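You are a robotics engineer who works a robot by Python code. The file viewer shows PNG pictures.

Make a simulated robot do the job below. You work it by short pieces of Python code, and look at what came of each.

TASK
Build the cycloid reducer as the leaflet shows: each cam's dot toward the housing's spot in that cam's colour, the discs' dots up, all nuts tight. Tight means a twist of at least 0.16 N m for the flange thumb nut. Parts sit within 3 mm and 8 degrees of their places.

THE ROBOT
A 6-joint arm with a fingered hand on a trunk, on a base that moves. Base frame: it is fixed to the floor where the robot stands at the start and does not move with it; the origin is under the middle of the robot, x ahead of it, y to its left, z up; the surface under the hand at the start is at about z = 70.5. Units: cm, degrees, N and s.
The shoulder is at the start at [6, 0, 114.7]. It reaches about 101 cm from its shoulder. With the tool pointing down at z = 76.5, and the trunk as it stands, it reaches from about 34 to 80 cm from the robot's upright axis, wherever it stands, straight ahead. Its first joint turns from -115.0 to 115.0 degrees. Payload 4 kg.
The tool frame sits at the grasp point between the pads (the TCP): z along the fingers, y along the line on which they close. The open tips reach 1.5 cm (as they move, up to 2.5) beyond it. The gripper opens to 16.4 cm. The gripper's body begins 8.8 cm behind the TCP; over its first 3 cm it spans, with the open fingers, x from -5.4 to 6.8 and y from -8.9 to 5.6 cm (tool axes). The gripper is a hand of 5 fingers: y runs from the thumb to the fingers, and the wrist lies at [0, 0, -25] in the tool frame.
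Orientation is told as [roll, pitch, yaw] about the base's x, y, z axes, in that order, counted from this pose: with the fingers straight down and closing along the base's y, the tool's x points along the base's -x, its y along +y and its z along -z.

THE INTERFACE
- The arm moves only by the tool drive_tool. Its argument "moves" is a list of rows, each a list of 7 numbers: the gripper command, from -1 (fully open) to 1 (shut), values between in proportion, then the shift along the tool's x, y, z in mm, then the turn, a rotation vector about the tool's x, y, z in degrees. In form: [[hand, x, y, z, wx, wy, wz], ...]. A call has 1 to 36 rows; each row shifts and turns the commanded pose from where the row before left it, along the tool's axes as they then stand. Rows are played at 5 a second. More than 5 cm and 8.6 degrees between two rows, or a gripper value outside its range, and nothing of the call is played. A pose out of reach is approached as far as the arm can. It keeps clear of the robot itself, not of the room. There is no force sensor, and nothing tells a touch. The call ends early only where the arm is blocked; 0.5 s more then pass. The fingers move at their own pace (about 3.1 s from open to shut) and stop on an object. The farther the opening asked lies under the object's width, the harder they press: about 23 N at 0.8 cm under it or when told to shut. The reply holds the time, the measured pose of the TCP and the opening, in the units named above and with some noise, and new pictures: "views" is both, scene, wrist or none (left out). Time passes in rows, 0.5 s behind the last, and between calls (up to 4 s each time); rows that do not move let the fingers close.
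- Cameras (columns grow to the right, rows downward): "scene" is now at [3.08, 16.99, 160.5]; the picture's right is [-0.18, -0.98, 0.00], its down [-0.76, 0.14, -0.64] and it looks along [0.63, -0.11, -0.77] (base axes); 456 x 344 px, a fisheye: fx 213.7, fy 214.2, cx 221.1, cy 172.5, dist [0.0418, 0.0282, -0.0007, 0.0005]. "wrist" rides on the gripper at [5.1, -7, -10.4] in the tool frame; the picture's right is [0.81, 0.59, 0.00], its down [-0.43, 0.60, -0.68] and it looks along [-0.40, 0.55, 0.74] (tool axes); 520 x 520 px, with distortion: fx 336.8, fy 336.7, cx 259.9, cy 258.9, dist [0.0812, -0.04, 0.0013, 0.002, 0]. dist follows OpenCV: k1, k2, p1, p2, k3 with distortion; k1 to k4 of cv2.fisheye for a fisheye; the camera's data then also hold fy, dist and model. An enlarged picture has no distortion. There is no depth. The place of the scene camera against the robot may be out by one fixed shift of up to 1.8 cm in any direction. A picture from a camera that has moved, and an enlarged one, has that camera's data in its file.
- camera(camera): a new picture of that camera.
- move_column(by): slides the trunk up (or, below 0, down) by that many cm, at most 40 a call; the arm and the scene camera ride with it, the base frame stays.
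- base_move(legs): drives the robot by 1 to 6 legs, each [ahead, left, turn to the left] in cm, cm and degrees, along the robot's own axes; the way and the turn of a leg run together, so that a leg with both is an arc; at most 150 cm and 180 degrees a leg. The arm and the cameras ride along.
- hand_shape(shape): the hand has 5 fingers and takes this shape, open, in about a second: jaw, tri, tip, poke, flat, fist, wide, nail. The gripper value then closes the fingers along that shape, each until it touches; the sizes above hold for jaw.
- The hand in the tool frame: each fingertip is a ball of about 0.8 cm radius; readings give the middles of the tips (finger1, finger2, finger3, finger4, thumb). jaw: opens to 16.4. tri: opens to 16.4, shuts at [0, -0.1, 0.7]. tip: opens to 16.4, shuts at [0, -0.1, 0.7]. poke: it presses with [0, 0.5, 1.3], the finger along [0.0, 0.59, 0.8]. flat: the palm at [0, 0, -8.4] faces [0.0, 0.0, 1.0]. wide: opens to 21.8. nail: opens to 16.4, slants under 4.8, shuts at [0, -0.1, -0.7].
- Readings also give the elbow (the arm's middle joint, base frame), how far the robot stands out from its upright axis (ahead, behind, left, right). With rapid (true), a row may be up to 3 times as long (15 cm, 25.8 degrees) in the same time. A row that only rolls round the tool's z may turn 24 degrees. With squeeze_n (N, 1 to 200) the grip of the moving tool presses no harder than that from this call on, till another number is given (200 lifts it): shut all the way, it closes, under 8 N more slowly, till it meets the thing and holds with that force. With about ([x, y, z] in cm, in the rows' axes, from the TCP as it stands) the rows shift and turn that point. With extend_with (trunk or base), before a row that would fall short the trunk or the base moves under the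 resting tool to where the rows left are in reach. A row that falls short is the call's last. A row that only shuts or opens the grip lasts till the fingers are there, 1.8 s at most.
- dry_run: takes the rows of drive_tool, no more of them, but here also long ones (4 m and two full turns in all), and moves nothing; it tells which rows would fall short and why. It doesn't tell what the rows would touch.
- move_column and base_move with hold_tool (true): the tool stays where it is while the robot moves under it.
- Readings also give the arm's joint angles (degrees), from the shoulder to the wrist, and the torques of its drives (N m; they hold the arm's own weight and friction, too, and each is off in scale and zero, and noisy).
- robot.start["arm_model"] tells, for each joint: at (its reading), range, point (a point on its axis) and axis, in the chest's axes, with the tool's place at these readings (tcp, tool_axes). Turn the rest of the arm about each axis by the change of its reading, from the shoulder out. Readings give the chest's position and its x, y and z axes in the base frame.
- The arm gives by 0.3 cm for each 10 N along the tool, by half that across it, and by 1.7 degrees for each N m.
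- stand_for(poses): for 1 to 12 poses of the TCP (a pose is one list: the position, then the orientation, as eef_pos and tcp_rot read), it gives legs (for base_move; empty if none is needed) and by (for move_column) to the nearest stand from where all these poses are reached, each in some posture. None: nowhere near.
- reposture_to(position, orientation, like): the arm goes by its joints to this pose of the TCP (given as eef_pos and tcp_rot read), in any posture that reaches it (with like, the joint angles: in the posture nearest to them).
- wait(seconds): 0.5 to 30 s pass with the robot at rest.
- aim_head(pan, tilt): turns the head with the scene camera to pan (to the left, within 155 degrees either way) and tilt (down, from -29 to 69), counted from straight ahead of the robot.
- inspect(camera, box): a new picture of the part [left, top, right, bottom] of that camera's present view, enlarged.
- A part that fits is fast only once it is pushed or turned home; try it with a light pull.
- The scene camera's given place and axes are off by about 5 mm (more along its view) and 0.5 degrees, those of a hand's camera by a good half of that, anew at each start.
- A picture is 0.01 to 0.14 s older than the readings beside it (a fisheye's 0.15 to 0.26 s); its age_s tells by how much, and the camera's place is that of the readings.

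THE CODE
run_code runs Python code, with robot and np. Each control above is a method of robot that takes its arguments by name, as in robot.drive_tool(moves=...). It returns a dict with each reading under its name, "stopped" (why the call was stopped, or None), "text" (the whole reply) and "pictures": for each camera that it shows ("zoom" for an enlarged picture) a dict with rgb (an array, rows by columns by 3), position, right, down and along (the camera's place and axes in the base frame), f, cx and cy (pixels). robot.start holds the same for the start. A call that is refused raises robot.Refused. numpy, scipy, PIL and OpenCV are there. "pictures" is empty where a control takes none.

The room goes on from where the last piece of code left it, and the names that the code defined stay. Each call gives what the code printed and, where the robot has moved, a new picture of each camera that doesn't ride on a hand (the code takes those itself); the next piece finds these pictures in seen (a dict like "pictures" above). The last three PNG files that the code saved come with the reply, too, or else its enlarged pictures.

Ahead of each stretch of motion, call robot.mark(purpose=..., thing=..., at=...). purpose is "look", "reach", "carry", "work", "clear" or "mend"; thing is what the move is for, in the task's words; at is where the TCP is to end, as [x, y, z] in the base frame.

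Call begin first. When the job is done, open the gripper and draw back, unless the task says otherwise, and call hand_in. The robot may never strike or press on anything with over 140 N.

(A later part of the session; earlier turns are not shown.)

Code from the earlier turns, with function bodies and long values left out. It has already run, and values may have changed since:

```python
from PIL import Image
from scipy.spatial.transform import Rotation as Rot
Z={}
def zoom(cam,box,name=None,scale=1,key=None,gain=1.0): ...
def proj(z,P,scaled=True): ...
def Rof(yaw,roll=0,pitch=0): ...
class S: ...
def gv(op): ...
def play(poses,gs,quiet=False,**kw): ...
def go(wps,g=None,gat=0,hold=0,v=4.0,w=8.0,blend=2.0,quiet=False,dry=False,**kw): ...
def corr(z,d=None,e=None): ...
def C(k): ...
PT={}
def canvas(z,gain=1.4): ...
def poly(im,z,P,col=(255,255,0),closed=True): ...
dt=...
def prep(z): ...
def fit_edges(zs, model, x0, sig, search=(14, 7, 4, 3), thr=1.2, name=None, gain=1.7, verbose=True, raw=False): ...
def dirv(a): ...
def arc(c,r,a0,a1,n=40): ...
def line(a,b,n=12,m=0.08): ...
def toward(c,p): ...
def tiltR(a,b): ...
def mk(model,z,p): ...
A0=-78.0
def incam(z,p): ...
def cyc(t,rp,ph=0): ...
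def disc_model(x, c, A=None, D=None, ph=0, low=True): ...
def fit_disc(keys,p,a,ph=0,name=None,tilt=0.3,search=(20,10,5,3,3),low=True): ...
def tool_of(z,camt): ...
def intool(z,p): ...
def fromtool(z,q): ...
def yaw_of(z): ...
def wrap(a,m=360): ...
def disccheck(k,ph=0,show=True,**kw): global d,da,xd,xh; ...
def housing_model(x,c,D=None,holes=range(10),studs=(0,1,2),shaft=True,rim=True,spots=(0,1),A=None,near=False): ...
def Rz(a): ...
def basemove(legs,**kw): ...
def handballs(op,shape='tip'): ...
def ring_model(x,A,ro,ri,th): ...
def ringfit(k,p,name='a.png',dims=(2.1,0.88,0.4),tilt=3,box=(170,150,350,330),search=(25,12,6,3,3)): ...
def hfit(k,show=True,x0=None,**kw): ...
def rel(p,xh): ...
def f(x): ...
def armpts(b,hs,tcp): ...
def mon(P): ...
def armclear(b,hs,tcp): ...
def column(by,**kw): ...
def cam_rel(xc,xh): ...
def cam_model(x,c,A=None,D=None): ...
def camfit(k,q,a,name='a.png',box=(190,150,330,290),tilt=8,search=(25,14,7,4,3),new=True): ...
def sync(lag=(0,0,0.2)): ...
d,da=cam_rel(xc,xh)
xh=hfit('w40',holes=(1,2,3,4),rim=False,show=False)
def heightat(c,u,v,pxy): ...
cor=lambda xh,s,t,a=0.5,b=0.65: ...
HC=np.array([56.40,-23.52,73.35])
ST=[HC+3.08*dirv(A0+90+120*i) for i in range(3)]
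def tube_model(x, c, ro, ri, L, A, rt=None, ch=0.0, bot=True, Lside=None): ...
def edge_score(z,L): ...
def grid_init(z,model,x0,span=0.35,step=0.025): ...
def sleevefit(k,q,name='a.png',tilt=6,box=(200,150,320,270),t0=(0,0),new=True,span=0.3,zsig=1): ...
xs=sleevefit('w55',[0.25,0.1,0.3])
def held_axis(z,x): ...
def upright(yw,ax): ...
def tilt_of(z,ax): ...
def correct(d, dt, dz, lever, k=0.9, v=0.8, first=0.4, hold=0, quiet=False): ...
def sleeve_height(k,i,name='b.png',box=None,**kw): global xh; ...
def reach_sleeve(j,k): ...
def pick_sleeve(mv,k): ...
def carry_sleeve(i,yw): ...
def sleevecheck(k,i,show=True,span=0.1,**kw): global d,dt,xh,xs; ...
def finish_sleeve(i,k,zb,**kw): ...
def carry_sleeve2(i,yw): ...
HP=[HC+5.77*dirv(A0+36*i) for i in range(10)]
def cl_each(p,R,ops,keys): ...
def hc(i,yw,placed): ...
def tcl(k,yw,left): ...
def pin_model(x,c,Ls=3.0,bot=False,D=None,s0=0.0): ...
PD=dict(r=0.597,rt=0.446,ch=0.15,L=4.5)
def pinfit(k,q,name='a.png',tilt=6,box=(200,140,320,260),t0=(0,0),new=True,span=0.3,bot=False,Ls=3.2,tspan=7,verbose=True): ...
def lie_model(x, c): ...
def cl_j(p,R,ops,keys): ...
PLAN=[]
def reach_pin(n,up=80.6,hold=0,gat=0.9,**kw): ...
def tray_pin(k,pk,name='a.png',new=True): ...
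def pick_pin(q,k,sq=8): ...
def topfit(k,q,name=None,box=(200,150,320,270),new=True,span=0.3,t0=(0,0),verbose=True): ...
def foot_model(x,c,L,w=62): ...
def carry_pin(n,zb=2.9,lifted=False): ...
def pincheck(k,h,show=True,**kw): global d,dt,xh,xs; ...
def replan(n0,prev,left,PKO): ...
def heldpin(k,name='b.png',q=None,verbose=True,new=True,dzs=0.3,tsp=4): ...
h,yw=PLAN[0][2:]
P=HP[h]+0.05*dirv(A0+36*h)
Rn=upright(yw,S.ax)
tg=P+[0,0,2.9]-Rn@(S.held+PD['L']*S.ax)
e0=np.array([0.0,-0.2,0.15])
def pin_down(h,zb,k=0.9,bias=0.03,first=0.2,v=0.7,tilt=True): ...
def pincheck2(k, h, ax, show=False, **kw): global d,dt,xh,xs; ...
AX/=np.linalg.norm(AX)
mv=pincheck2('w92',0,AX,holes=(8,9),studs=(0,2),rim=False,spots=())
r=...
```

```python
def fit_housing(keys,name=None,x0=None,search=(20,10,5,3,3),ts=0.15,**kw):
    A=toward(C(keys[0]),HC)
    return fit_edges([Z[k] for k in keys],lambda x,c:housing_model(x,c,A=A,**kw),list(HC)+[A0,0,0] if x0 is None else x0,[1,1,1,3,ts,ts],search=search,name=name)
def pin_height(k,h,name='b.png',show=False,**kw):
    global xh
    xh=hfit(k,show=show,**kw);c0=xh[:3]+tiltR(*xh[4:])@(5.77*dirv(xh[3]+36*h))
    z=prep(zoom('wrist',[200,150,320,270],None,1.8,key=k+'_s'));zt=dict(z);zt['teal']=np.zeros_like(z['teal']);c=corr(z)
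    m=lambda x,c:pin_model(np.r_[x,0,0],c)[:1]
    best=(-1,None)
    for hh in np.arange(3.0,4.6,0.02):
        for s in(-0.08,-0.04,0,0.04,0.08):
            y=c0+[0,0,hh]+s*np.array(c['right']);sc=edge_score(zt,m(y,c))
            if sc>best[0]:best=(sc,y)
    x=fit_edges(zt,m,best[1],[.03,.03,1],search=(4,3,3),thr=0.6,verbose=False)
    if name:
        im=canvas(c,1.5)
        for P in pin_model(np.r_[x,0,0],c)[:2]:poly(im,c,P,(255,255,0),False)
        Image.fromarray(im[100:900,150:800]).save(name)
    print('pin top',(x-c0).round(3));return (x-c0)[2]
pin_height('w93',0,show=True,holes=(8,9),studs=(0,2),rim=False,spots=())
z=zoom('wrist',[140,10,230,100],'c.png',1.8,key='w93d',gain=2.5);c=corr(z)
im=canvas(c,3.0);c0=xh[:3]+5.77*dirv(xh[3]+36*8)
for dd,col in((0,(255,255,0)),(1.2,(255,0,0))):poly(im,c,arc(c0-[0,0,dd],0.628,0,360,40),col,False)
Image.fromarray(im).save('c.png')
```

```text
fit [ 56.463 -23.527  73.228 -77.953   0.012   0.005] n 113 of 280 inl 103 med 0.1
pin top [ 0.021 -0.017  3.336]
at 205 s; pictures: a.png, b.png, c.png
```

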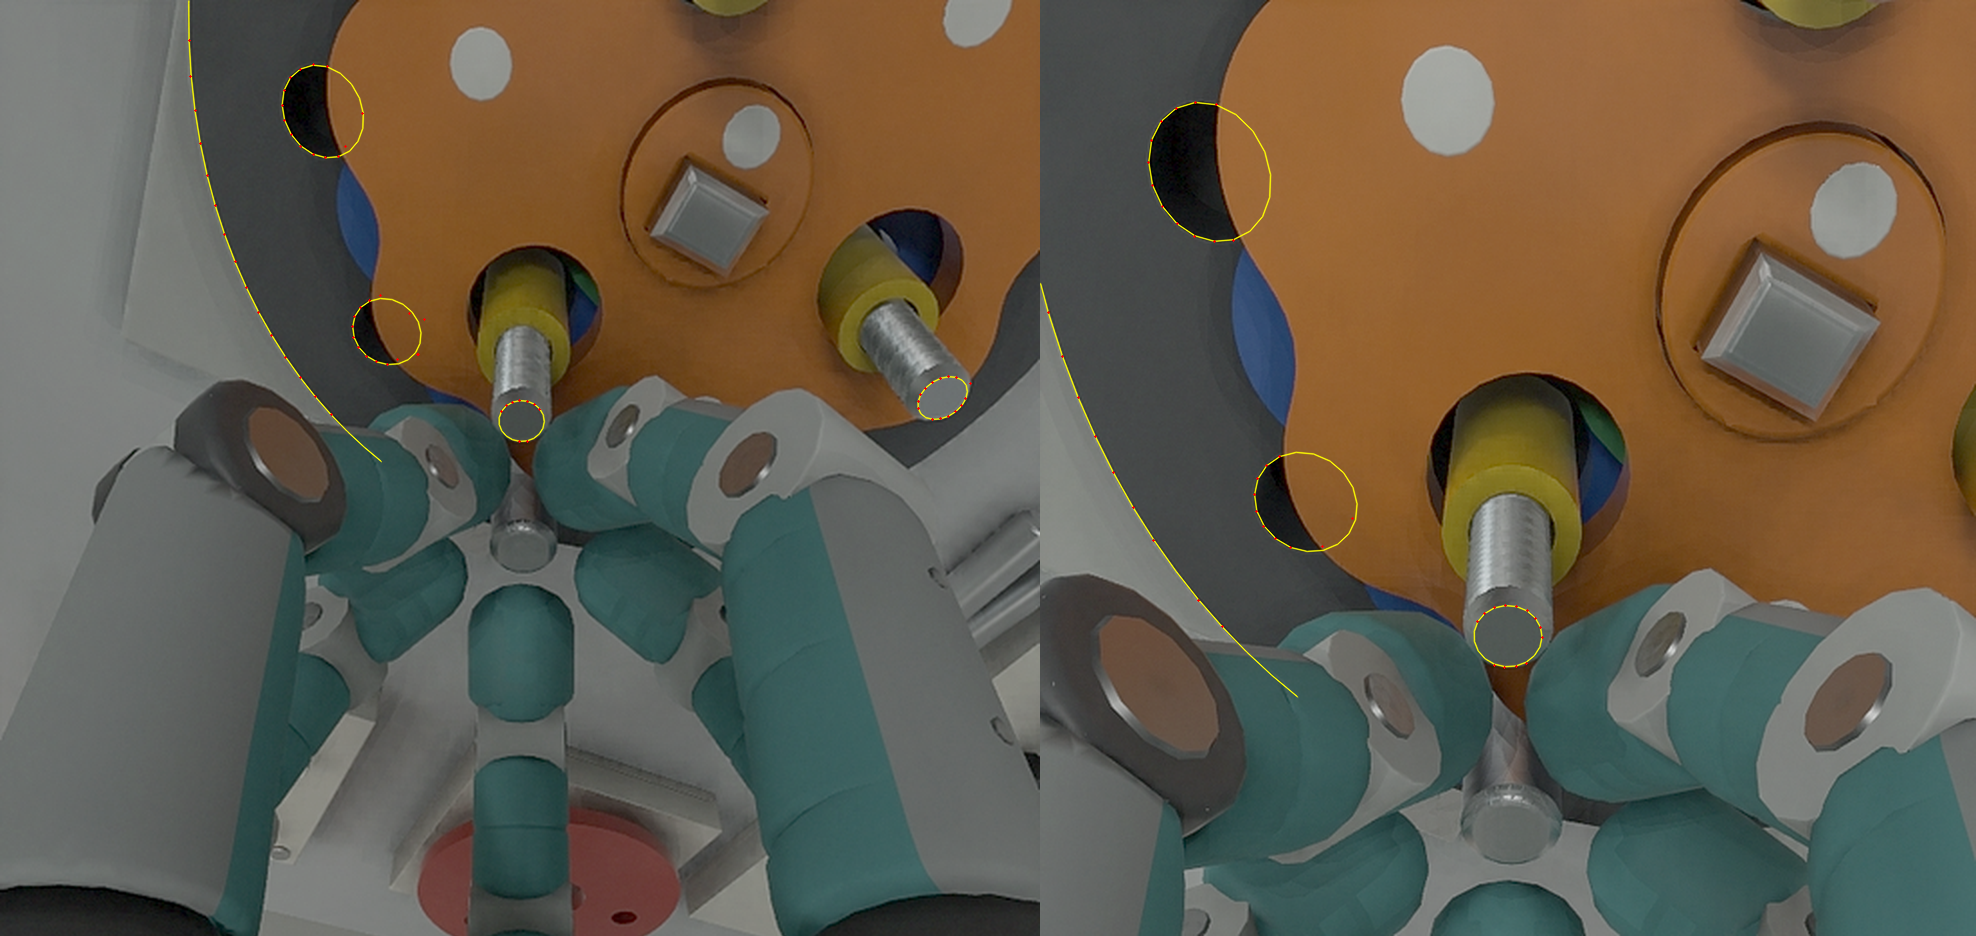

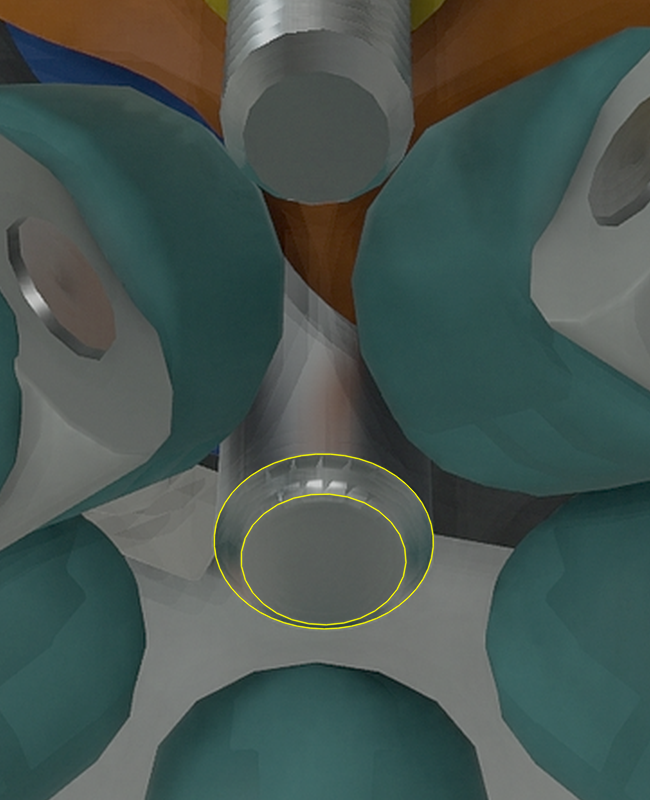

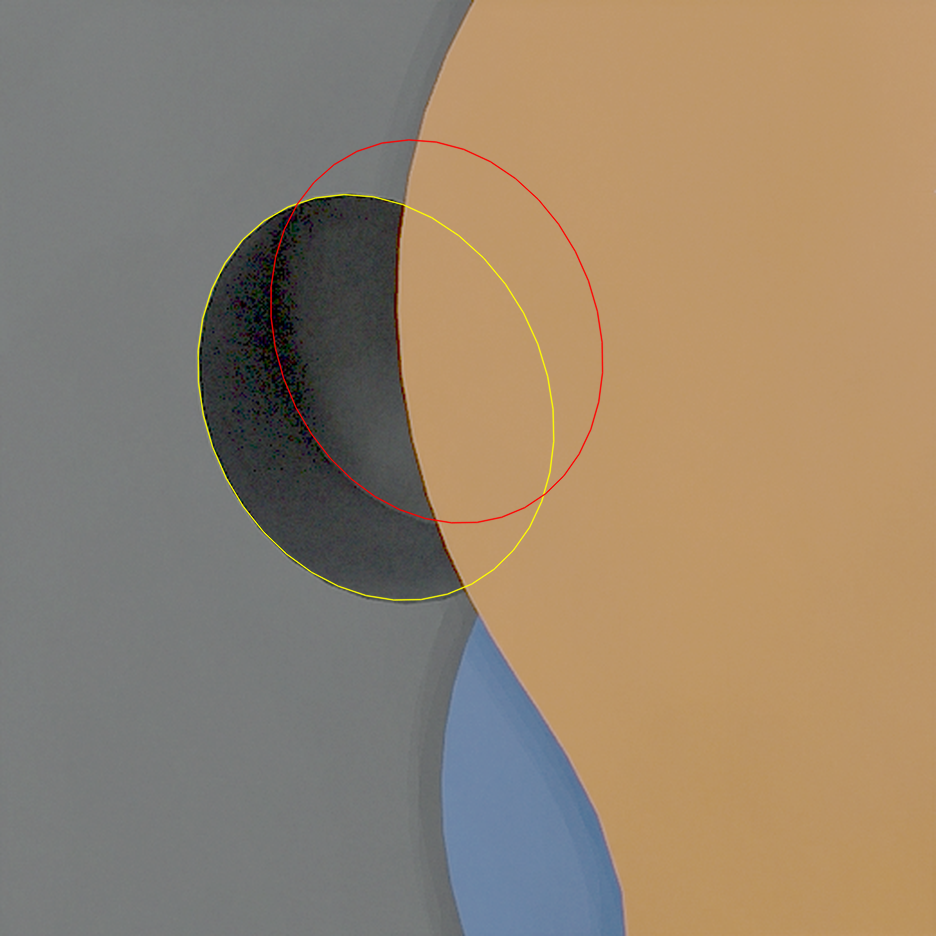

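```python
PLACED=[0]
def vis_feats(c,wv,h=None,flange=False):
    # housing-frame polylines that the camera can see
    a=A0;L=[]
    for i in range(10):
        if i in PLACED or i==h:continue
        L.append(arc(5.77*dirv(a+36*i),0.628,a+36*i-100,a+36*i+100,20))
    L+=[arc(3.08*dirv(a+90+120*i)+[0,0,5.075],0.295,0,360,20) for i in range(3)]
    L+=[arc(7.11*dirv(a+180*i)+[0,0,0.03],0.505,0,360,20) for i in range(2)]
    L+=[arc([0,0,0],7.753,0,360,160)]
    if not flange:
        q=[0.5*s*dirv(a)+0.65*t*dirv(a+90)+[0,0,2.67] for s,t in((1,1),(-1,1),(-1,-1),(1,-1))];L+=[line(q[i-1],q[i],8) for i in range(4)]
    cam=c['position']-HC;out=[]
    obs=[(5.77*dirv(a+36*i),0.68,3.45) for i in PLACED]+[(3.08*dirv(a+90+120*i),0.75,3.1) for i in range(3)]+[(3.08*dirv(a+90+120*i),0.45,5.0) for i in range(3)]+[(np.zeros(3),5.45,2.2)]
    if flange:obs.append((np.zeros(3),4.8,3.7))
    for P in L:
        ok=np.ones(len(P),bool)
        for t in np.linspace(0.003,0.4,80):
            Q=P+(cam-P)*t
            for o,r_,zt in obs:ok&=~((np.linalg.norm(Q[:,:2]-o[:2],axis=1)<r_)&(Q[:,2]<zt))
        uv=proj(wv,P+HC,False);u,v=uv.T
        ok&=(v>2)&(u>42)&(u<478)&(v<438)&~((v>158)&(u>115-(v-160)*0.7)&(u<390+(v-160)*0.7))&(((P+HC-c['position'])@c['along'])>3)
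        ix=np.where(ok)[0]
        for s in np.split(ix,np.where(np.diff(ix)>1)[0]+1):
            if len(s)>=4:out.append(P[s])
    return out
def hfit(k,show=True,h=None,flange=False,**kw):
    z1=zoom('wrist',[40,0,480,440],None,2,key=k+'_h');z2=zoom('wrist',[130,0,390,260],None,1.8,key=k+'_t')
    wv=dict(robot.camera(camera='wrist')['pictures']['wrist']);wv['cam']='wrist';F=vis_feats(corr(z1),corr(wv),h,flange)
    def m(x,c):
        T=tiltR(x[4],x[5])@Rz(x[3]-A0);return [P@T.T+x[:3] for P in F]
    x=fit_edges([z1,z2],m,list(HC)+[A0,0,0],[1,1,1,.3,.15,.15],search=(20,10,5,3,3),name='a.png' if show else None)
    if show:
        im=Image.open('a.png');im.crop((0,0,1040,700)).save('a.png')
    return x
def carry_pin(n,zb=2.9,v=1.7):
    h,yw=PLAN[n][2:];P=HP[h]+0.05*dirv(A0+36*h)
    robot.mark(purpose='carry',thing='ring pin',at=[P[0],P[1],77.4])
    Rn=Rof(yw);tg=P+[0,0,zb]-Rn@(S.held+PD['L']*S.ax);e0=np.array([0.08,-0.2,0.15])
    a=S.p[:2].copy();D=np.linalg.norm(tg[:2]-a);u=(tg[:2]-a)/D
    dist=lambda s:np.linalg.norm((s[:2]-a)-u*np.clip((s[:2]-a)@u,0,D))
    top=84.0 if min(dist(s) for s in ST)<1.9 else 82.3
    near=[PT[k] for k in TRAY if k!=PLAN[n][0]];z1=80.8 if near and min(dist(s) for s in near)<2.2 else 78.2
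    W=[(S.p+[0,0,1.6],None,0.8),(np.r_[a,z1],None,1.5),(np.r_[a+min(8,0.45*D)*u,top],Rot.from_rotvec(0.4*Rot.from_matrix(Rn@S.R.T).as_rotvec()).as_matrix()@S.R,v),(np.r_[tg[:2],top]-e0*[1,1,0],Rn,v),(tg-e0,None,1.0)]
    return go(W,blend=1.0,w=6)
TRAY=['P14','P23','P13','P22','P12','P21','P11']
def fetch_pin(n,k):
    r=reach_pin(n);q=tray_pin('w%da'%k,PLAN[n][0],name='c.png')
    if not(np.hypot(*q[:2])<0.55 and 1.8<q[2]<2.8):print('odd place');return False
    pick_pin(q,None,sq=20);t=topfit('w%db'%k,[0.08,0.08,-0.12],verbose=False,span=0.2);print('top',t,'open',S.last['opening'])
    if not(np.linalg.norm(t-[0.08,0.08,-0.12])<0.3 and 0.45<S.last['opening']<0.9):print('odd grip');topfit('w%db'%k,[0.08,0.08,-0.12],name='b.png');return False
    S.held=np.array([0.085,0.075,np.clip(t[2],-0.25,0.05)]);S.ax=np.array([0,0,1.])
    r=carry_pin(n);TRAY.remove(PLAN[n][0])
    if r['opening']<0.4:print('LOST');return False
    pincheck('w%dc'%k,PLAN[n][2],h=PLAN[n][2]) if False else pincheck_('w%dc'%k,PLAN[n][2]);return True
def pincheck_(k,hh,show=True):
    global xh,xs,d,dt
    xh=hfit(k,show=show,h=hh);xs=heldpin(k+'_s')
    d=rel(xs[:3]+tiltR(xs[3],xs[4])@[0,0,-PD['L']],xh)-5.77*dirv(xh[3]+36*hh);dt=xs[3:]-xh[4:]
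    print('foot off hole',d.round(3),'radial',(d@dirv(A0+36*hh)).round(3),'tilt',dt.round(2))
fetch_pin(1,94)
```

```text
t 207.9 pos [72.83, -12.0, 77.6] rot [0.2, 0.2, -132.2] open 2.47 err [ 0.24 -0.45  0.2 ] [ 0.  -0.3 -0.2] stopped None
   j [-1.1, 53.4, 0.0, 89.2, 0.1, 37.0, 43.8] tq [-0.84, -24.3, 0.16, -7.54, 0.11, -0.07, -0.14]
fit [ 72.761 -11.967  75.349   0.005  -0.09 ] n 96 of 192 inl 88 med 0.16
pin in tool [-0.117 -0.221  2.259]
t 210.8 pos [72.62, -11.8, 75.22] rot [0.2, 0.2, -132.2] open 0.64 err [ 0.33 -0.32  0.18] [ 0.  -0.3 -0.2] stopped None
   j [-1.1, 56.1, 0.0, 88.5, 0.1, 35.0, 43.7] tq [-1.01, -24.94, 0.36, -8.15, 0.02, -0.09, -0.09]
[[1.12, -0.34, 0.64], [0.7, 1.0, 0.58], [-0.6, 0.9, 0.58], [-0.88, -0.34, 0.58], [-0.03, -0.91, 0.56]]
top [0.163 0.249 0.005] open 0.64
t 214.9 pos [60.61, -27.51, 80.87] rot [0.1, 0.3, -108.3] open 0.64 err [ 0.06 -0.24  0.16] [ 0.3 -0.2 -0.3] stopped None
   j [17.4, 39.2, 0.0, 112.1, 0.7, 28.5, 0.8] tq [-1.68, -20.23, 0.11, -6.37, -0.06, 0.04, -0.04]
fit [ 56.529 -23.436  73.268 -78.008   0.054   0.005] n 233 of 292 inl 215 med 0.14
fit [ 60.804 -27.472  80.835  -1.062  -0.942] n 64 of 90 inl 53 med 0.25
held [ 0.086  0.075 -0.071] [-0.014  0.021  1.   ]
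foot off hole [ 0.063 -0.256  2.972] radial 0.218 tilt [-1.12 -0.95]
at 215 s; pictures: scene, c.png, a.png, b.png
```

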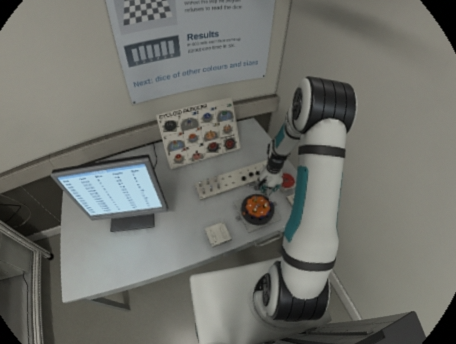

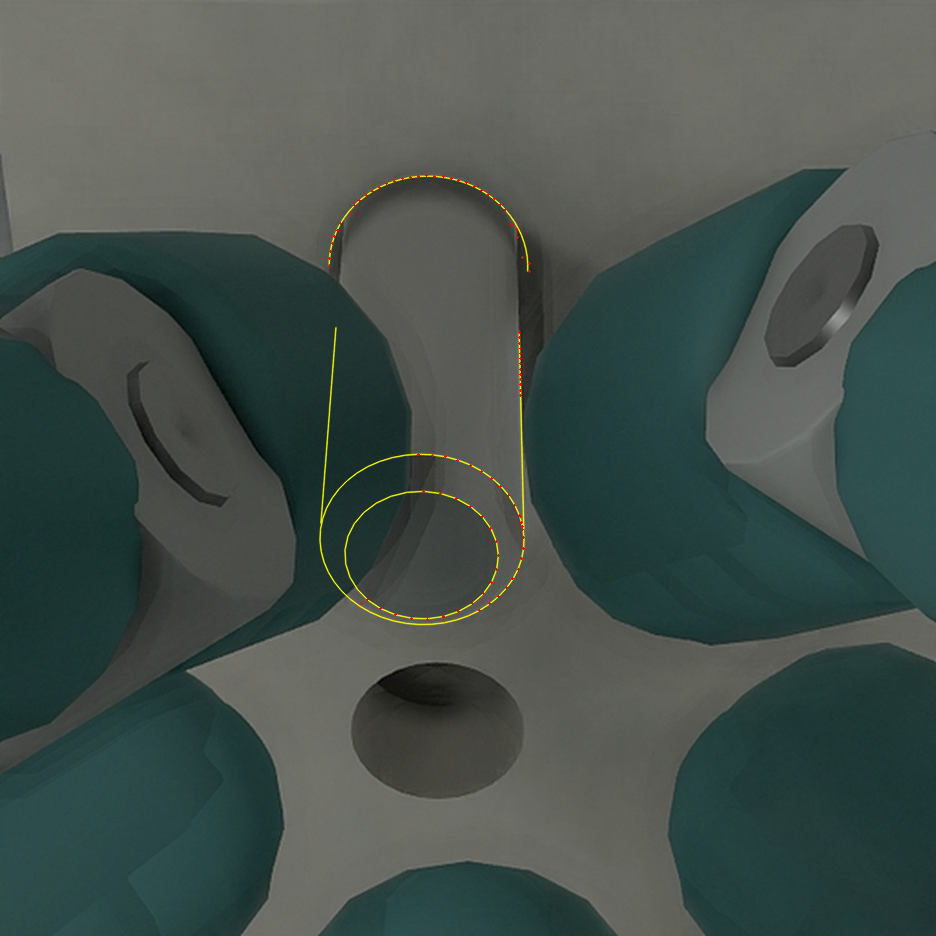

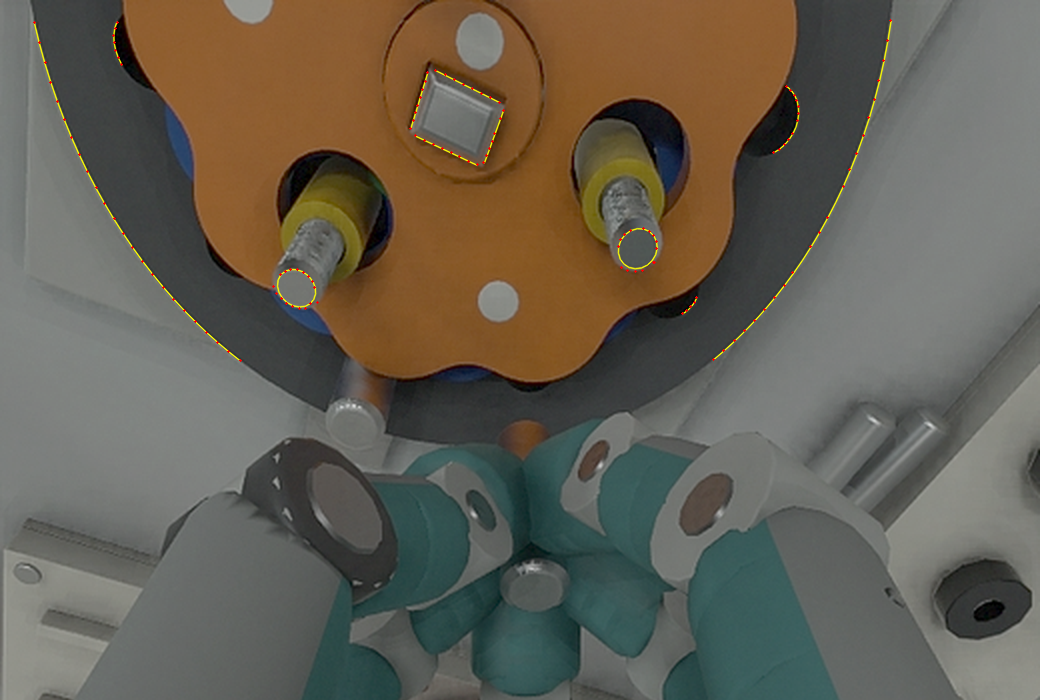

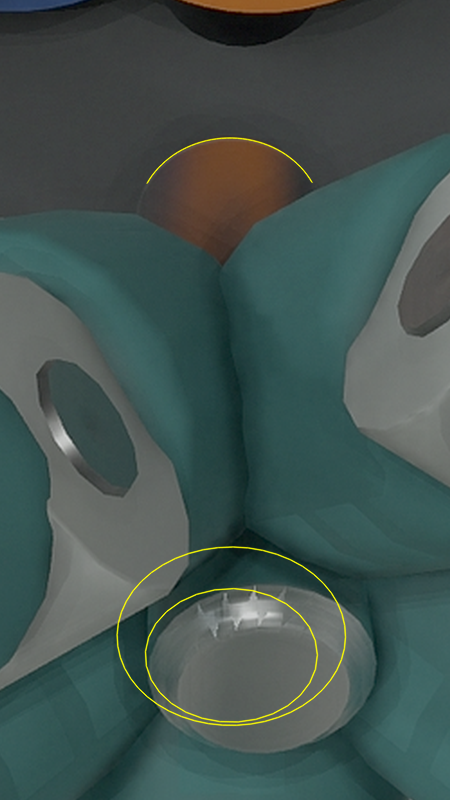

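```python
def heldpin(k,name='b.png',q=None,verbose=True,new=True,span=0.3,tsp=5):
    z=zoom('wrist',[200,150,320,270],None,1.8,key=k) if new else Z[k];q=S.held if q is None else q
    z=prep(z);zt=dict(z);zt['teal']=np.zeros_like(z['teal']);zt['top']=True
    t0=tilt_of(z,S.ax);c=corr(z)
    mt=lambda x,c:pin_model(x,c)[:2];mf=lambda x,c:foot_model(x,c,PD['L'])
    x=grid_init(zt,mt,np.r_[fromtool(z,q),t0],span,0.02)
    x=fit_edges(zt,mt,x,[.05,.05,.05,.1,.1],search=(4,3,3),thr=0.6,verbose=False);best=(-1,None)
    for a in np.arange(-tsp,tsp+.1,0.33):
        for b in np.arange(-tsp,tsp+.1,0.33):
            y=x.copy();y[3:]+=[a,b];s=edge_score(z,mf(y,c))
            if s>best[0]:best=(s,y)
    x=fit_edges([zt,z],lambda x,c:mt(x,c) if c.get('top') else mf(x,c),best[1],[.05,.05,.05,4,4],search=(4,3,3),thr=0.6,name=None,gain=1.5,verbose=verbose)
    if name:
        im=canvas(c,1.5)
        for P in mt(x,c)+mf(x,c):poly(im,c,P,(255,255,0),False)
        Image.fromarray(im[100:930,250:700]).save(name)
    S.held,S.ax=held_axis(z,x)
    if verbose:print('held',S.held,S.ax,'at pads',(S.held+S.ax*(0.6-S.held[2]))[:2],'pads',np.mean(S.last['fingertips'],0).round(2))
    return x
sv=(S.held.copy(),S.ax.copy())
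for kk in['w87','w90_s','w82']:
    S.held=np.array([0.08,0.08,-0.1]);S.ax=np.array([0,0,1.]);heldpin(kk,new=False,name=None)
S.held=np.array([0.08,0.08,-0.1]);S.ax=np.array([0,0,1.])
pincheck_('w95',1,show=False)
```

```text
fit [ 77.16  -10.689  77.595  -0.623  -0.799] n 108 of 120 inl 106 med 0.09
held [ 0.096  0.067 -0.15 ] [0.001 0.018 1.   ] at pads [0.096 0.081] pads [0.06 0.06 0.59]
fit [ 57.728 -29.248  80.912   0.042  -0.172] n 106 of 120 inl 99 med 0.13
held [ 0.096  0.045 -0.146] [0.   0.02 1.  ] at pads [0.097 0.06 ] pads [0.06 0.06 0.59]
fit [ 73.755 -15.817  77.242  -0.629  -0.252] n 110 of 120 inl 106 med 0.16
held [ 0.07   0.131 -0.097] [-0.002  0.01   1.   ] at pads [0.068 0.138] pads [0.06 0.06 0.59]
fit [ 56.529 -23.437  73.269 -77.998   0.049   0.007] n 239 of 292 inl 222 med 0.14
fit [ 61.026 -27.493  80.939  -0.064   2.556] n 110 of 120 inl 108 med 0.1
held [ 0.136  0.292 -0.175] [-0.017 -0.042  0.999] at pads [0.123 0.259] pads [0.06 0.06 0.59]
foot off hole [ 0.003 -0.198  3.079] radial 0.135 tilt [-0.11  2.55]
at 215 s; pictures: b.png
```

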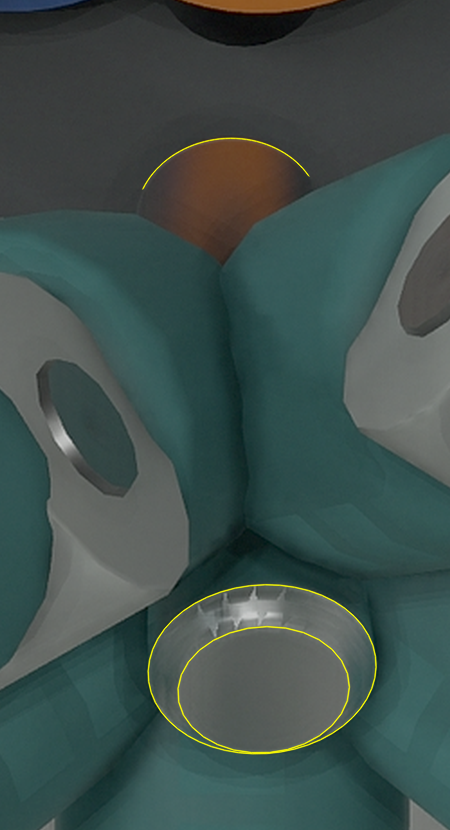

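```python
def pincheck2(k,hh,show=False):
    global xh,xs,d,dt
    ax=S.ax;xh=hfit(k,show=show,h=hh);z=zoom('wrist',[200,150,320,270],None,1.8,key=k+'_s');z=prep(z);zt=dict(z);zt['teal']=np.zeros_like(z['teal'])
    t0=tilt_of(z,ax);m=lambda x,c:pin_model(x,c)[:2]
    x=grid_init(zt,m,np.r_[fromtool(z,S.held),t0],0.2,0.02)
    xs=fit_edges(zt,m,x,[.02,.02,.02,.01,.01],search=(4,3,3),thr=0.6,verbose=False)
    new=intool(z,xs[:3]);mv=new-S.held
    d=rel(xs[:3]+tiltR(xs[3],xs[4])@[0,0,-PD['L']],xh)-5.77*dirv(xh[3]+36*hh);dt=xs[3:]-xh[4:]
    print('top moved',mv.round(2),'foot off hole',d.round(3),'radial',(d@dirv(A0+36*hh)).round(3),'tilt',dt.round(2));return mv
def pin_height(k,hh,name='b.png',show=False):
    global xh
    xh=hfit(k,show=show,h=hh);c0=xh[:3]+tiltR(*xh[4:])@(5.77*dirv(xh[3]+36*hh))
    z=prep(zoom('wrist',[200,150,320,270],None,1.8,key=k+'_s'));zt=dict(z);zt['teal']=np.zeros_like(z['teal']);c=corr(z)
    m=lambda x,c:pin_model(np.r_[x,0,0],c)[:2]
    best=(-1,None)
    for h_ in np.arange(3.0,4.6,0.025):
        for s in np.arange(-0.16,0.161,0.025):
            y=c0+[0,0,h_]+s*np.array(c['right']);sc=edge_score(zt,m(y,c))
            if sc>best[0]:best=(sc,y)
    x=fit_edges(zt,m,best[1],[.05,.05,1],search=(4,3,3),thr=0.6,verbose=False)
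    if name:
        im=canvas(c,1.5)
        for P in m(x,c):poly(im,c,P,(255,255,0),False)
        Image.fromarray(im[100:900,150:800]).save(name)
    print('pin top',(x-c0).round(3));return (x-c0)[2]
def seat_pin(n,k):
    h=PLAN[n][2]
    pin_down(h,0.35,bias=0.05)
    mv=pincheck2('w%da'%k,h)
    if np.linalg.norm(mv)>0.15 or np.hypot(*d[:2])>0.3 or not 0.1<d[2]<0.6:
        zoom('wrist',[180,130,340,290],'a.png',1.8,gain=1.5);print('CHECK');return False
    return seat_pin2(n,k)
def seat_pin2(n,k):
    h=PLAN[n][2]
    pin_down(h,-0.42,bias=0,first=0.2,v=0.35,tilt=False)
    mv=pincheck2('w%db'%k,h)
    if np.linalg.norm(mv)>0.15 or d[2]>-0.25:
        zoom('wrist',[180,130,340,290],'a.png',1.8,gain=1.5);print('CHECK');return False
    return let_pin(n,k)
def let_pin(n,k):
    h=PLAN[n][2]
    robot.mark(purpose='clear',thing='ring pin',at=[S.p[0],S.p[1],80.6])
    r=play([(S.p+[0,0,0.02],S.R.copy())]*1,[gv(1.9)]*1,squeeze_n=200)
    t=pin_height('w%dc'%k,h,show=True);PLACED.append(h);return t<3.55
print(seat_pin(1,96))
```

```text
t 216.4 pos [60.49, -27.36, 78.0] rot [2.6, 1.1, -108.4] open 0.64 err [ 0.11 -0.23  0.03] [ 0.1 -0.3 -0.4] stopped None
   j [17.8, 42.0, 0.0, 113.3, 3.0, 22.0, -1.7] tq [-1.0, -20.53, 0.14, -6.18, 0.07, -0.14, -0.14]
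fit [ 56.571 -23.51   73.337 -78.143   0.058  -0.022] n 140 of 180 inl 134 med 0.11
top moved [-0. -0. -0.] foot off hole [ 0.07  -0.078  0.275] radial 0.104 tilt [-0.1  -0.07]
t 217.5 pos [60.35, -27.24, 77.45] rot [2.6, 1.1, -108.4] open 0.64 err [ 0.03 -0.18  0.18] [ 0.1 -0.3 -0.4] stopped None
   j [17.7, 42.9, 0.0, 113.1, 3.1, 21.3, -1.7] tq [-1.37, -20.83, 0.24, -6.12, 0.04, 0.02, -0.11]
fit [ 56.55  -23.536  73.223 -78.059   0.002  -0.01 ] n 112 of 148 inl 112 med 0.09
top moved [-0.  0. -0.] foot off hole [ 0.004  0.005 -0.336] radial -0.0 tilt [-0.06 -0.04]
t 218.9 pos [60.35, -27.24, 77.48] rot [2.6, 1.1, -108.4] open 1.94 err [ 0.03 -0.18  0.19] [ 0.1 -0.3 -0.4] stopped None
   j [17.7, 42.8, 0.0, 113.1, 3.1, 21.4, -1.7] tq [-1.33, -19.82, 0.28, -6.04, 0.02, -0.01, -0.09]
fit [ 56.545 -23.541  73.218 -78.06    0.001   0.005] n 116 of 150 inl 116 med 0.08
pin top [ 0.063 -0.004  3.363]
True
at 219 s; pictures: scene, a.png, b.png
```

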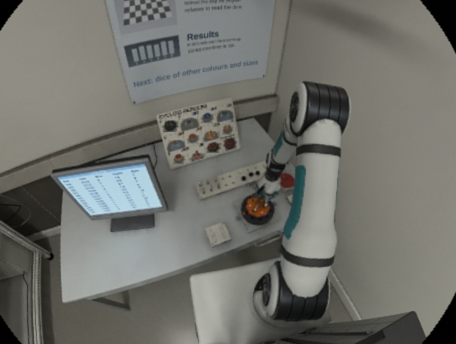

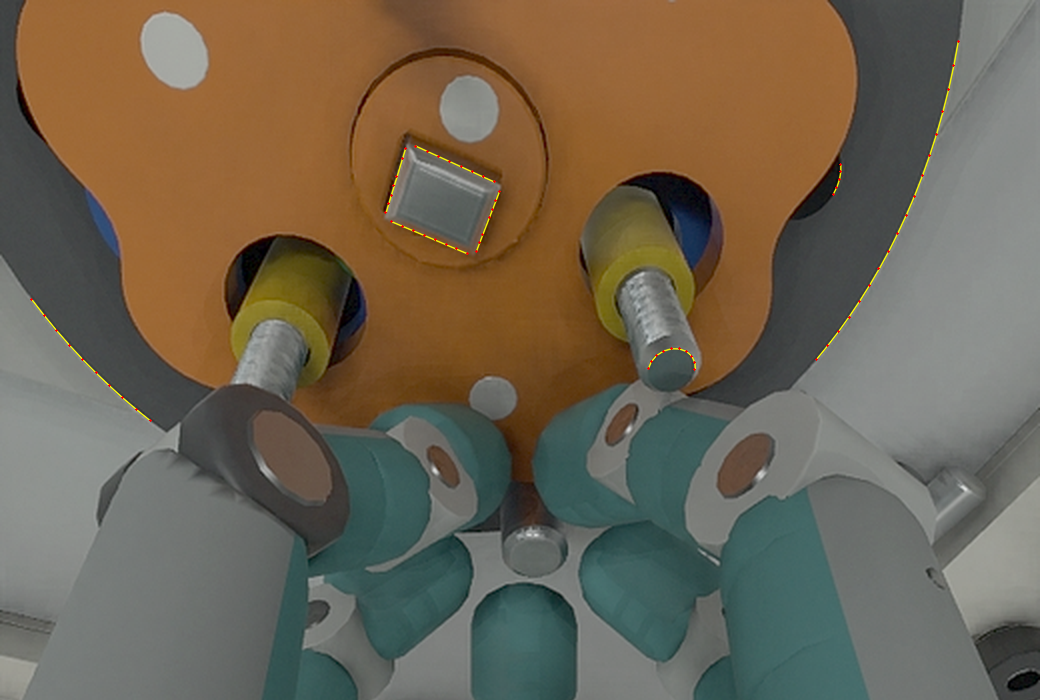

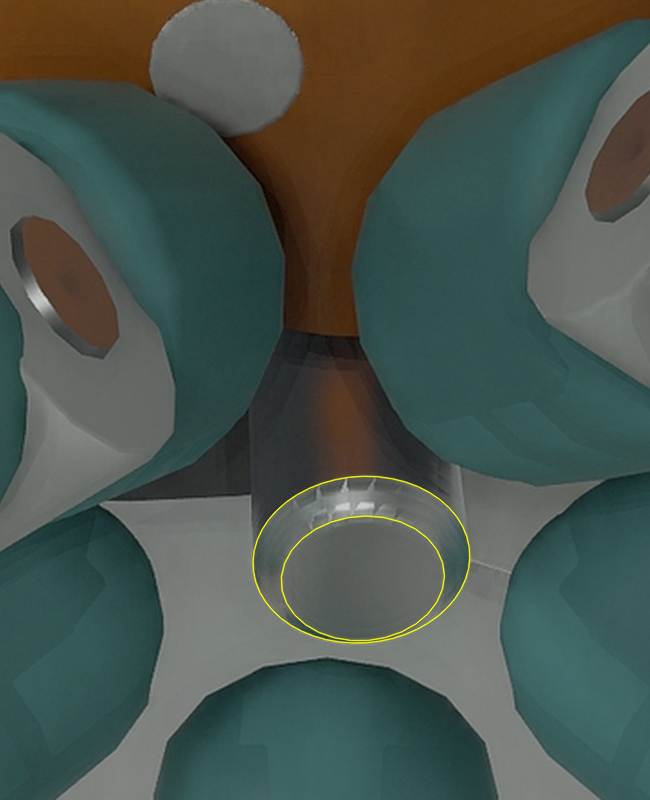

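```python
def fetch_pin(n,k,**kw):
    r=reach_pin(n,**kw);q=tray_pin('w%da'%k,PLAN[n][0],name=None)
    if not(np.hypot(*q[:2])<0.55 and 1.8<q[2]<2.8):print('odd place');tray_pin('w%da'%k,PLAN[n][0],name='c.png',new=False);return False
    return fetch2(n,k,q)
def fetch2(n,k,q):
    pick_pin(q,None,sq=20);t=topfit('w%db'%k,[0.08,0.1,-0.12],verbose=False,span=0.25);print('top',t,'open',S.last['opening'])
    if not(np.linalg.norm(t-[0.08,0.08,-0.12])<0.35 and 0.45<S.last['opening']<0.9):print('odd grip');topfit('w%db'%k,[0.08,0.08,-0.12],name='b.png');return False
    S.held=np.array([0.09,0.1,-0.13]);S.ax=np.array([0,0,1.])
    r=carry_pin(n);TRAY.remove(PLAN[n][0])
    if r['opening']<0.4:print('LOST');return False
    pincheck_('w%dc'%k,PLAN[n][2]);return True
print(fetch_pin(2,97))
```

```text
t 221.6 pos [76.38, -7.13, 77.63] rot [-0.1, 0.3, -126.3] open 2.32 err [ 0.37 -0.39  0.23] [ 0.3 -0.1 -0.3] stopped None
   j [-5.3, 57.8, 0.0, 79.8, 0.5, 42.1, 41.8] tq [-0.65, -25.22, 0.32, -8.42, 0.15, -0.03, -0.14]
fit [76.188 -7.128 75.221  0.003  0.001] n 80 of 192 inl 72 med 0.18
pin in tool [ 0.048 -0.176  2.456]
t 225.3 pos [76.15, -7.09, 75.27] rot [-0.1, 0.3, -126.3] open 0.59 err [ 0.33 -0.48  0.43] [ 0.3 -0.1 -0.3] stopped None
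   j [-5.3, 60.5, 0.0, 79.0, 0.6, 40.2, 41.8] tq [-0.56, -26.47, 0.11, -9.01, -0.01, -0.12, -0.15]
[[1.09, -0.3, 0.56], [0.7, 1.09, 0.66], [-0.64, 0.97, 0.61], [-0.9, -0.34, 0.59], [0.04, -1.03, 0.58]]
top [ 0.172  0.225 -0.16 ] open 0.59
t 229.6 pos [62.37, -24.53, 80.86] rot [0.3, 0.1, -78.2] open 0.61 err [ 0.34 -0.49  0.29] [ 0.2 -0.3 -0.2] stopped None
   j [13.5, 40.0, 0.0, 110.4, 0.5, 29.3, -25.2] tq [-1.19, -20.47, 0.21, -6.91, -0.05, 0.03, -0.07]
fit [ 56.581 -23.541  73.391 -78.012  -0.013   0.012] n 222 of 272 inl 216 med 0.14
fit [ 62.71  -24.484  81.088  -0.839   1.435] n 108 of 120 inl 99 med 0.13
held [ 0.127  0.254 -0.228] [-0.006 -0.03   0.999] at pads [0.122 0.229] pads [0.06 0.04 0.61]
foot off hole [ 0.274 -0.407  3.1  ] radial 0.316 tilt [-0.83  1.42]
True
at 230 s; pictures: scene, a.png, b.png
```

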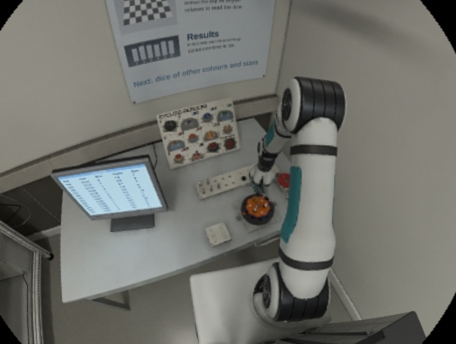

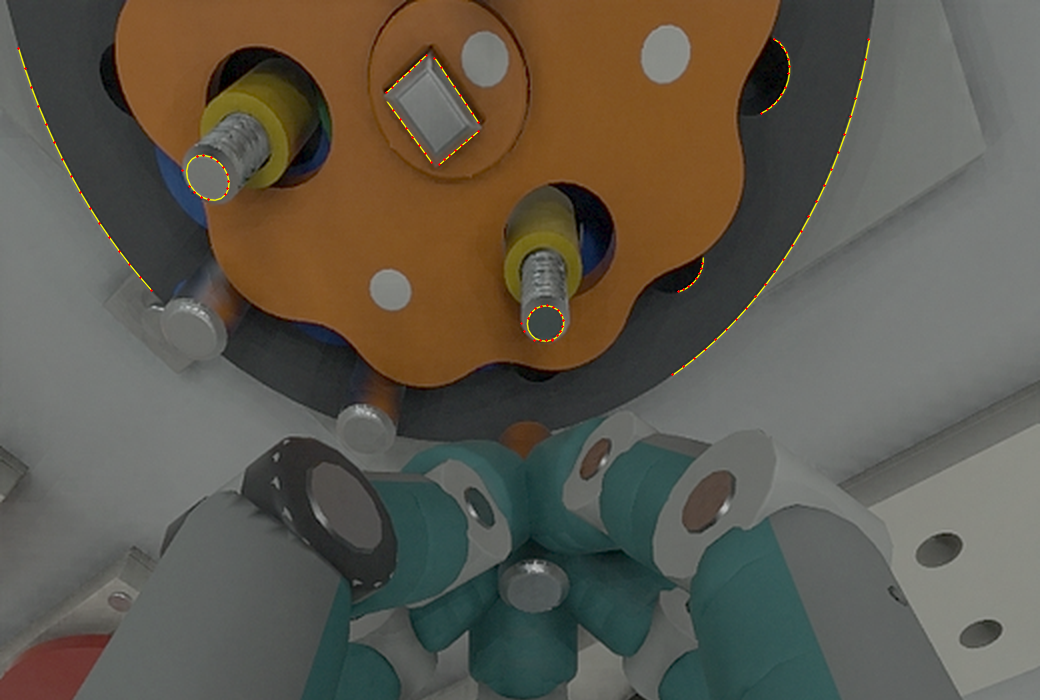

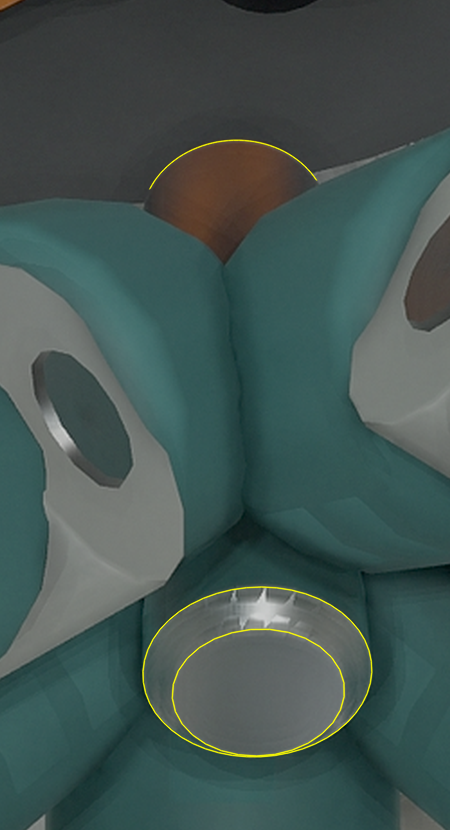

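```python
print(seat_pin(2,98));print(S.last['text'])
```

```text
t 231.1 pos [61.88, -24.02, 78.03] rot [1.8, 0.6, -78.1] open 0.58 err [ 0.16 -0.28  0.22] [ 0.1 -0.2 -0.1] stopped None
   j [13.7, 43.0, 0.0, 111.1, 3.5, 24.5, -28.2] tq [-1.18, -20.58, 0.27, -6.17, 0.07, -0.07, -0.11]
fit [ 56.602 -23.362  73.423 -78.048   0.001   0.019] n 135 of 184 inl 133 med 0.13
top moved [-0.01 -0.01  0.  ] foot off hole [-0.033  0.079  0.266] radial -0.042 tilt [0.13 0.13]
t 232.2 pos [61.98, -24.09, 77.37] rot [1.8, 0.7, -78.2] open 0.58 err [ 0.23 -0.28  0.24] [ 0.2 -0.2 -0.2] stopped None
   j [13.7, 44.0, 0.0, 110.5, 3.5, 24.0, -28.2] tq [-0.77, -21.21, 0.32, -6.24, 0.02, -0.16, -0.14]
fit [ 56.593 -23.393  73.434 -78.091   0.036   0.004] n 127 of 176 inl 123 med 0.15
top moved [-0.   -0.    0.01] foot off hole [ 0.11   0.042 -0.362] radial 0.105 tilt [0.12 0.09]
t 233.5 pos [61.96, -24.09, 77.41] rot [1.8, 0.7, -78.2] open 1.98 err [ 0.21 -0.28  0.26] [ 0.2 -0.2 -0.2] stopped None
   j [13.7, 44.0, 0.0, 110.6, 3.6, 24.0, -28.3] tq [-1.38, -20.35, 0.08, -6.08, 0.02, 0.01, -0.09]
fit [ 56.606 -23.387  73.436 -78.057   0.031   0.003] n 129 of 176 inl 126 med 0.17
pin top [0.011 0.008 3.336]
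True
time: 233.5
eef_pos: [61.96, -24.09, 77.41]
tcp_rot: [1.8, 0.7, -78.2]
opening: 1.98
shape: jaw
fingertips: [[1.72, -0.61, 0.69], [1.06, 1.5, 0.72], [-0.97, 1.49, 0.68], [-1.75, -0.53, 0.65], [0.08, -1.84, 0.63]]
joint angles: [13.7, 44.0, 0.0, 110.6, 3.6, 24.0, -28.3]
joint torques: [-1.38, -20.35, 0.08, -6.08, 0.02, 0.01, -0.09]
elbow: [40.93, -19.95, 137.11]
joints allow a turn about the tool's z of: [200.0, -140.0]
trunk travel left (down, up): [-67.4, 31.6]
robot x, y, heading: [8.45, -13.54, 0.2]
stands out: [59.5, 34.8, 31.5, 31.5]
chest position: [8.39, -13.57, 114.6]
chest axes: [[1.0, 0.0088, -0.0017], [-0.0088, 1.0, -0.0004], [0.0017, 0.0004, 1.0]]
head pan, tilt: [-10.1, 50.3]
at 234 s; pictures: scene, a.png, b.png
```

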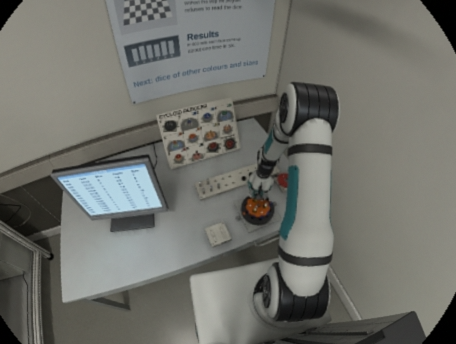

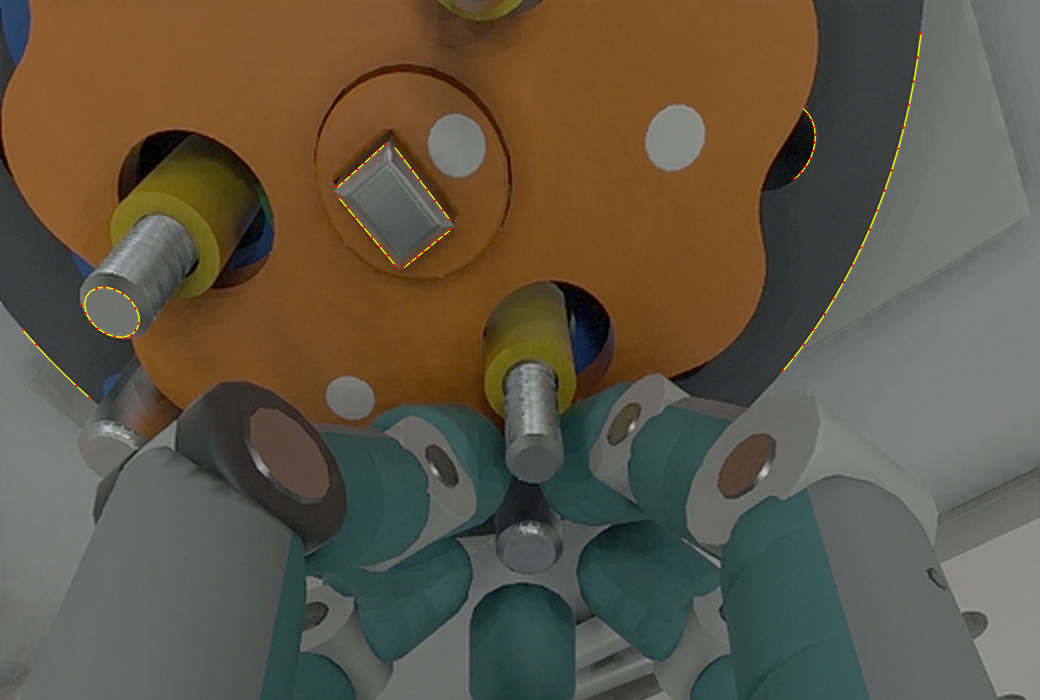

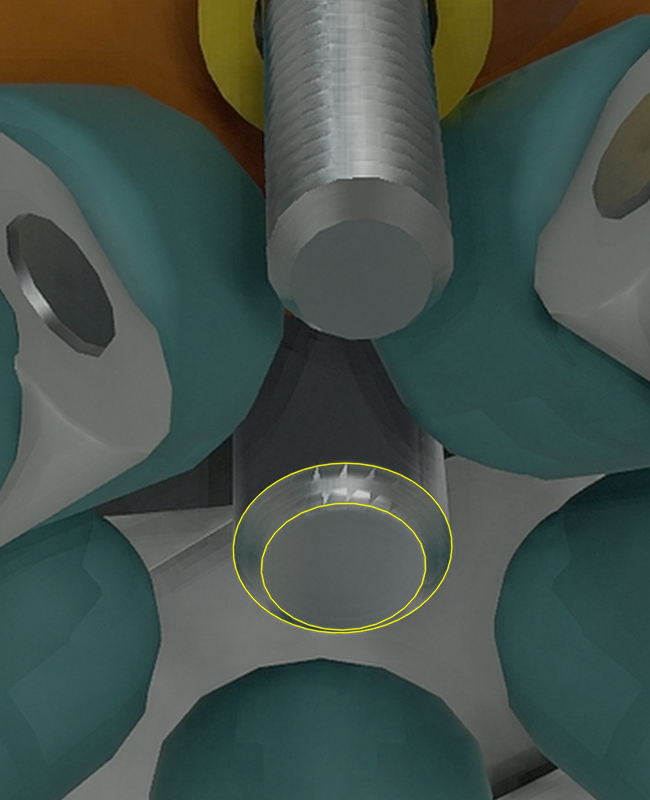

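```python
GP=np.array([0.07,0.14,0.0]);E0=np.array([0.22,-0.35,0.22])
def carry_pin(n,zb=3.0,v=1.7):
    h,yw=PLAN[n][2:];P=HP[h]+0.05*dirv(A0+36*h)+[0.12,0,0]
    robot.mark(purpose='carry',thing='ring pin',at=[P[0],P[1],77.4])
    Rn=Rof(yw);tg=P+[0,0,zb]-Rn@(S.held+PD['L']*S.ax);e0=E0
    a=S.p[:2].copy();D=np.linalg.norm(tg[:2]-a);u=(tg[:2]-a)/D
    dist=lambda s:np.linalg.norm((s[:2]-a)-u*np.clip((s[:2]-a)@u,0,D))
    top=84.0 if min(dist(s) for s in ST)<1.9 else 82.3
    near=[PT[k] for k in TRAY if k!=PLAN[n][0]];z1=80.8 if near and min(dist(s) for s in near)<2.2 else 78.2
    W=[(S.p+[0,0,1.6],None,0.8),(np.r_[a,z1],None,1.5),(np.r_[a+min(8,0.45*D)*u,top],Rot.from_rotvec(0.4*Rot.from_matrix(Rn@S.R.T).as_rotvec()).as_matrix()@S.R,v),(np.r_[tg[:2],top]-e0*[1,1,0],Rn,v),(tg-e0,None,1.0)]
    return go(W,blend=1.0,w=6)
def reach_pin(n,up=80.6,hold=0,gat=0.95,**kw):
    pk,yw=PLAN[n][:2];P=PT[pk]+[0.2,-0.1,0]
    robot.mark(purpose='reach',thing='ring pin',at=[P[0],P[1],75.4])
    e0=np.array([0.3,-0.4,0.2]);Rn=Rof(yw);tg=P-Rn@GP
    W=[(np.r_[S.p[:2],up],None,2)] if S.p[2]<up-0.2 else []
    return go(W+[(np.r_[tg[:2],up-0.8]-e0,Rn,4),(np.r_[tg[:2],77.6]-e0,None,2)],g=gv(2.4),gat=gat,blend=1.2,hold=hold,**kw)
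print(fetch_pin(3,99))
```

```text
t 236.0 pos [71.81, -8.07, 77.72] rot [0.3, -0.1, -60.6] open 2.4 err [ 0.31 -0.35  0.32] [ 0.1 -0.3 -0.6] stopped None
   j [-4.9, 52.4, 0.0, 91.2, 0.1, 35.9, -24.1] tq [-1.0, -24.07, 0.19, -7.44, 0.11, 0.0, -0.12]
fit [71.924 -7.834 75.294  0.01  -0.002] n 98 of 192 inl 96 med 0.14
pin in tool [0.259 0.094 2.357]
t 238.8 pos [71.71, -7.81, 75.22] rot [0.3, -0.1, -60.6] open 0.6 err [ 0.33 -0.22  0.28] [ 0.1 -0.3 -0.6] stopped None
   j [-5.1, 55.3, 0.0, 90.2, 0.1, 34.1, -24.0] tq [-0.97, -24.45, 0.2, -7.42, -0.03, 0.07, -0.1]
[[1.09, -0.44, 0.76], [0.57, 0.86, 0.72], [-0.66, 0.79, 0.73], [-0.99, -0.43, 0.67], [0.03, -1.11, 0.58]]
top [ 0.025  0.087 -0.039] open 0.6
t 242.7 pos [61.43, -20.61, 80.59] rot [0.2, 0.1, -6.2] open 0.59 err [ 0.01 -0.24 -0.01] [ 0.2  0.1 -0.2] stopped None
   j [9.2, 39.0, 0.0, 113.0, 0.6, 28.0, -93.1] tq [-0.88, -19.3, 0.17, -6.87, -0.03, 0.1, -0.11]
fit [ 56.301 -23.431  73.323 -77.591   0.053   0.074] n 187 of 254 inl 169 med 0.11
fit [ 61.493 -20.668  80.689  -0.2    -0.782] n 106 of 120 inl 97 med 0.12
held [ 0.032  0.073 -0.052] [-0.011 -0.005  1.   ] at pads [0.024 0.07 ] pads [-0.02 -0.06  0.67]
foot off hole [ 0.274 -0.171  2.771] radial 0.152 tilt [-0.25 -0.86]
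True
at 243 s; pictures: scene, a.png, b.png
```

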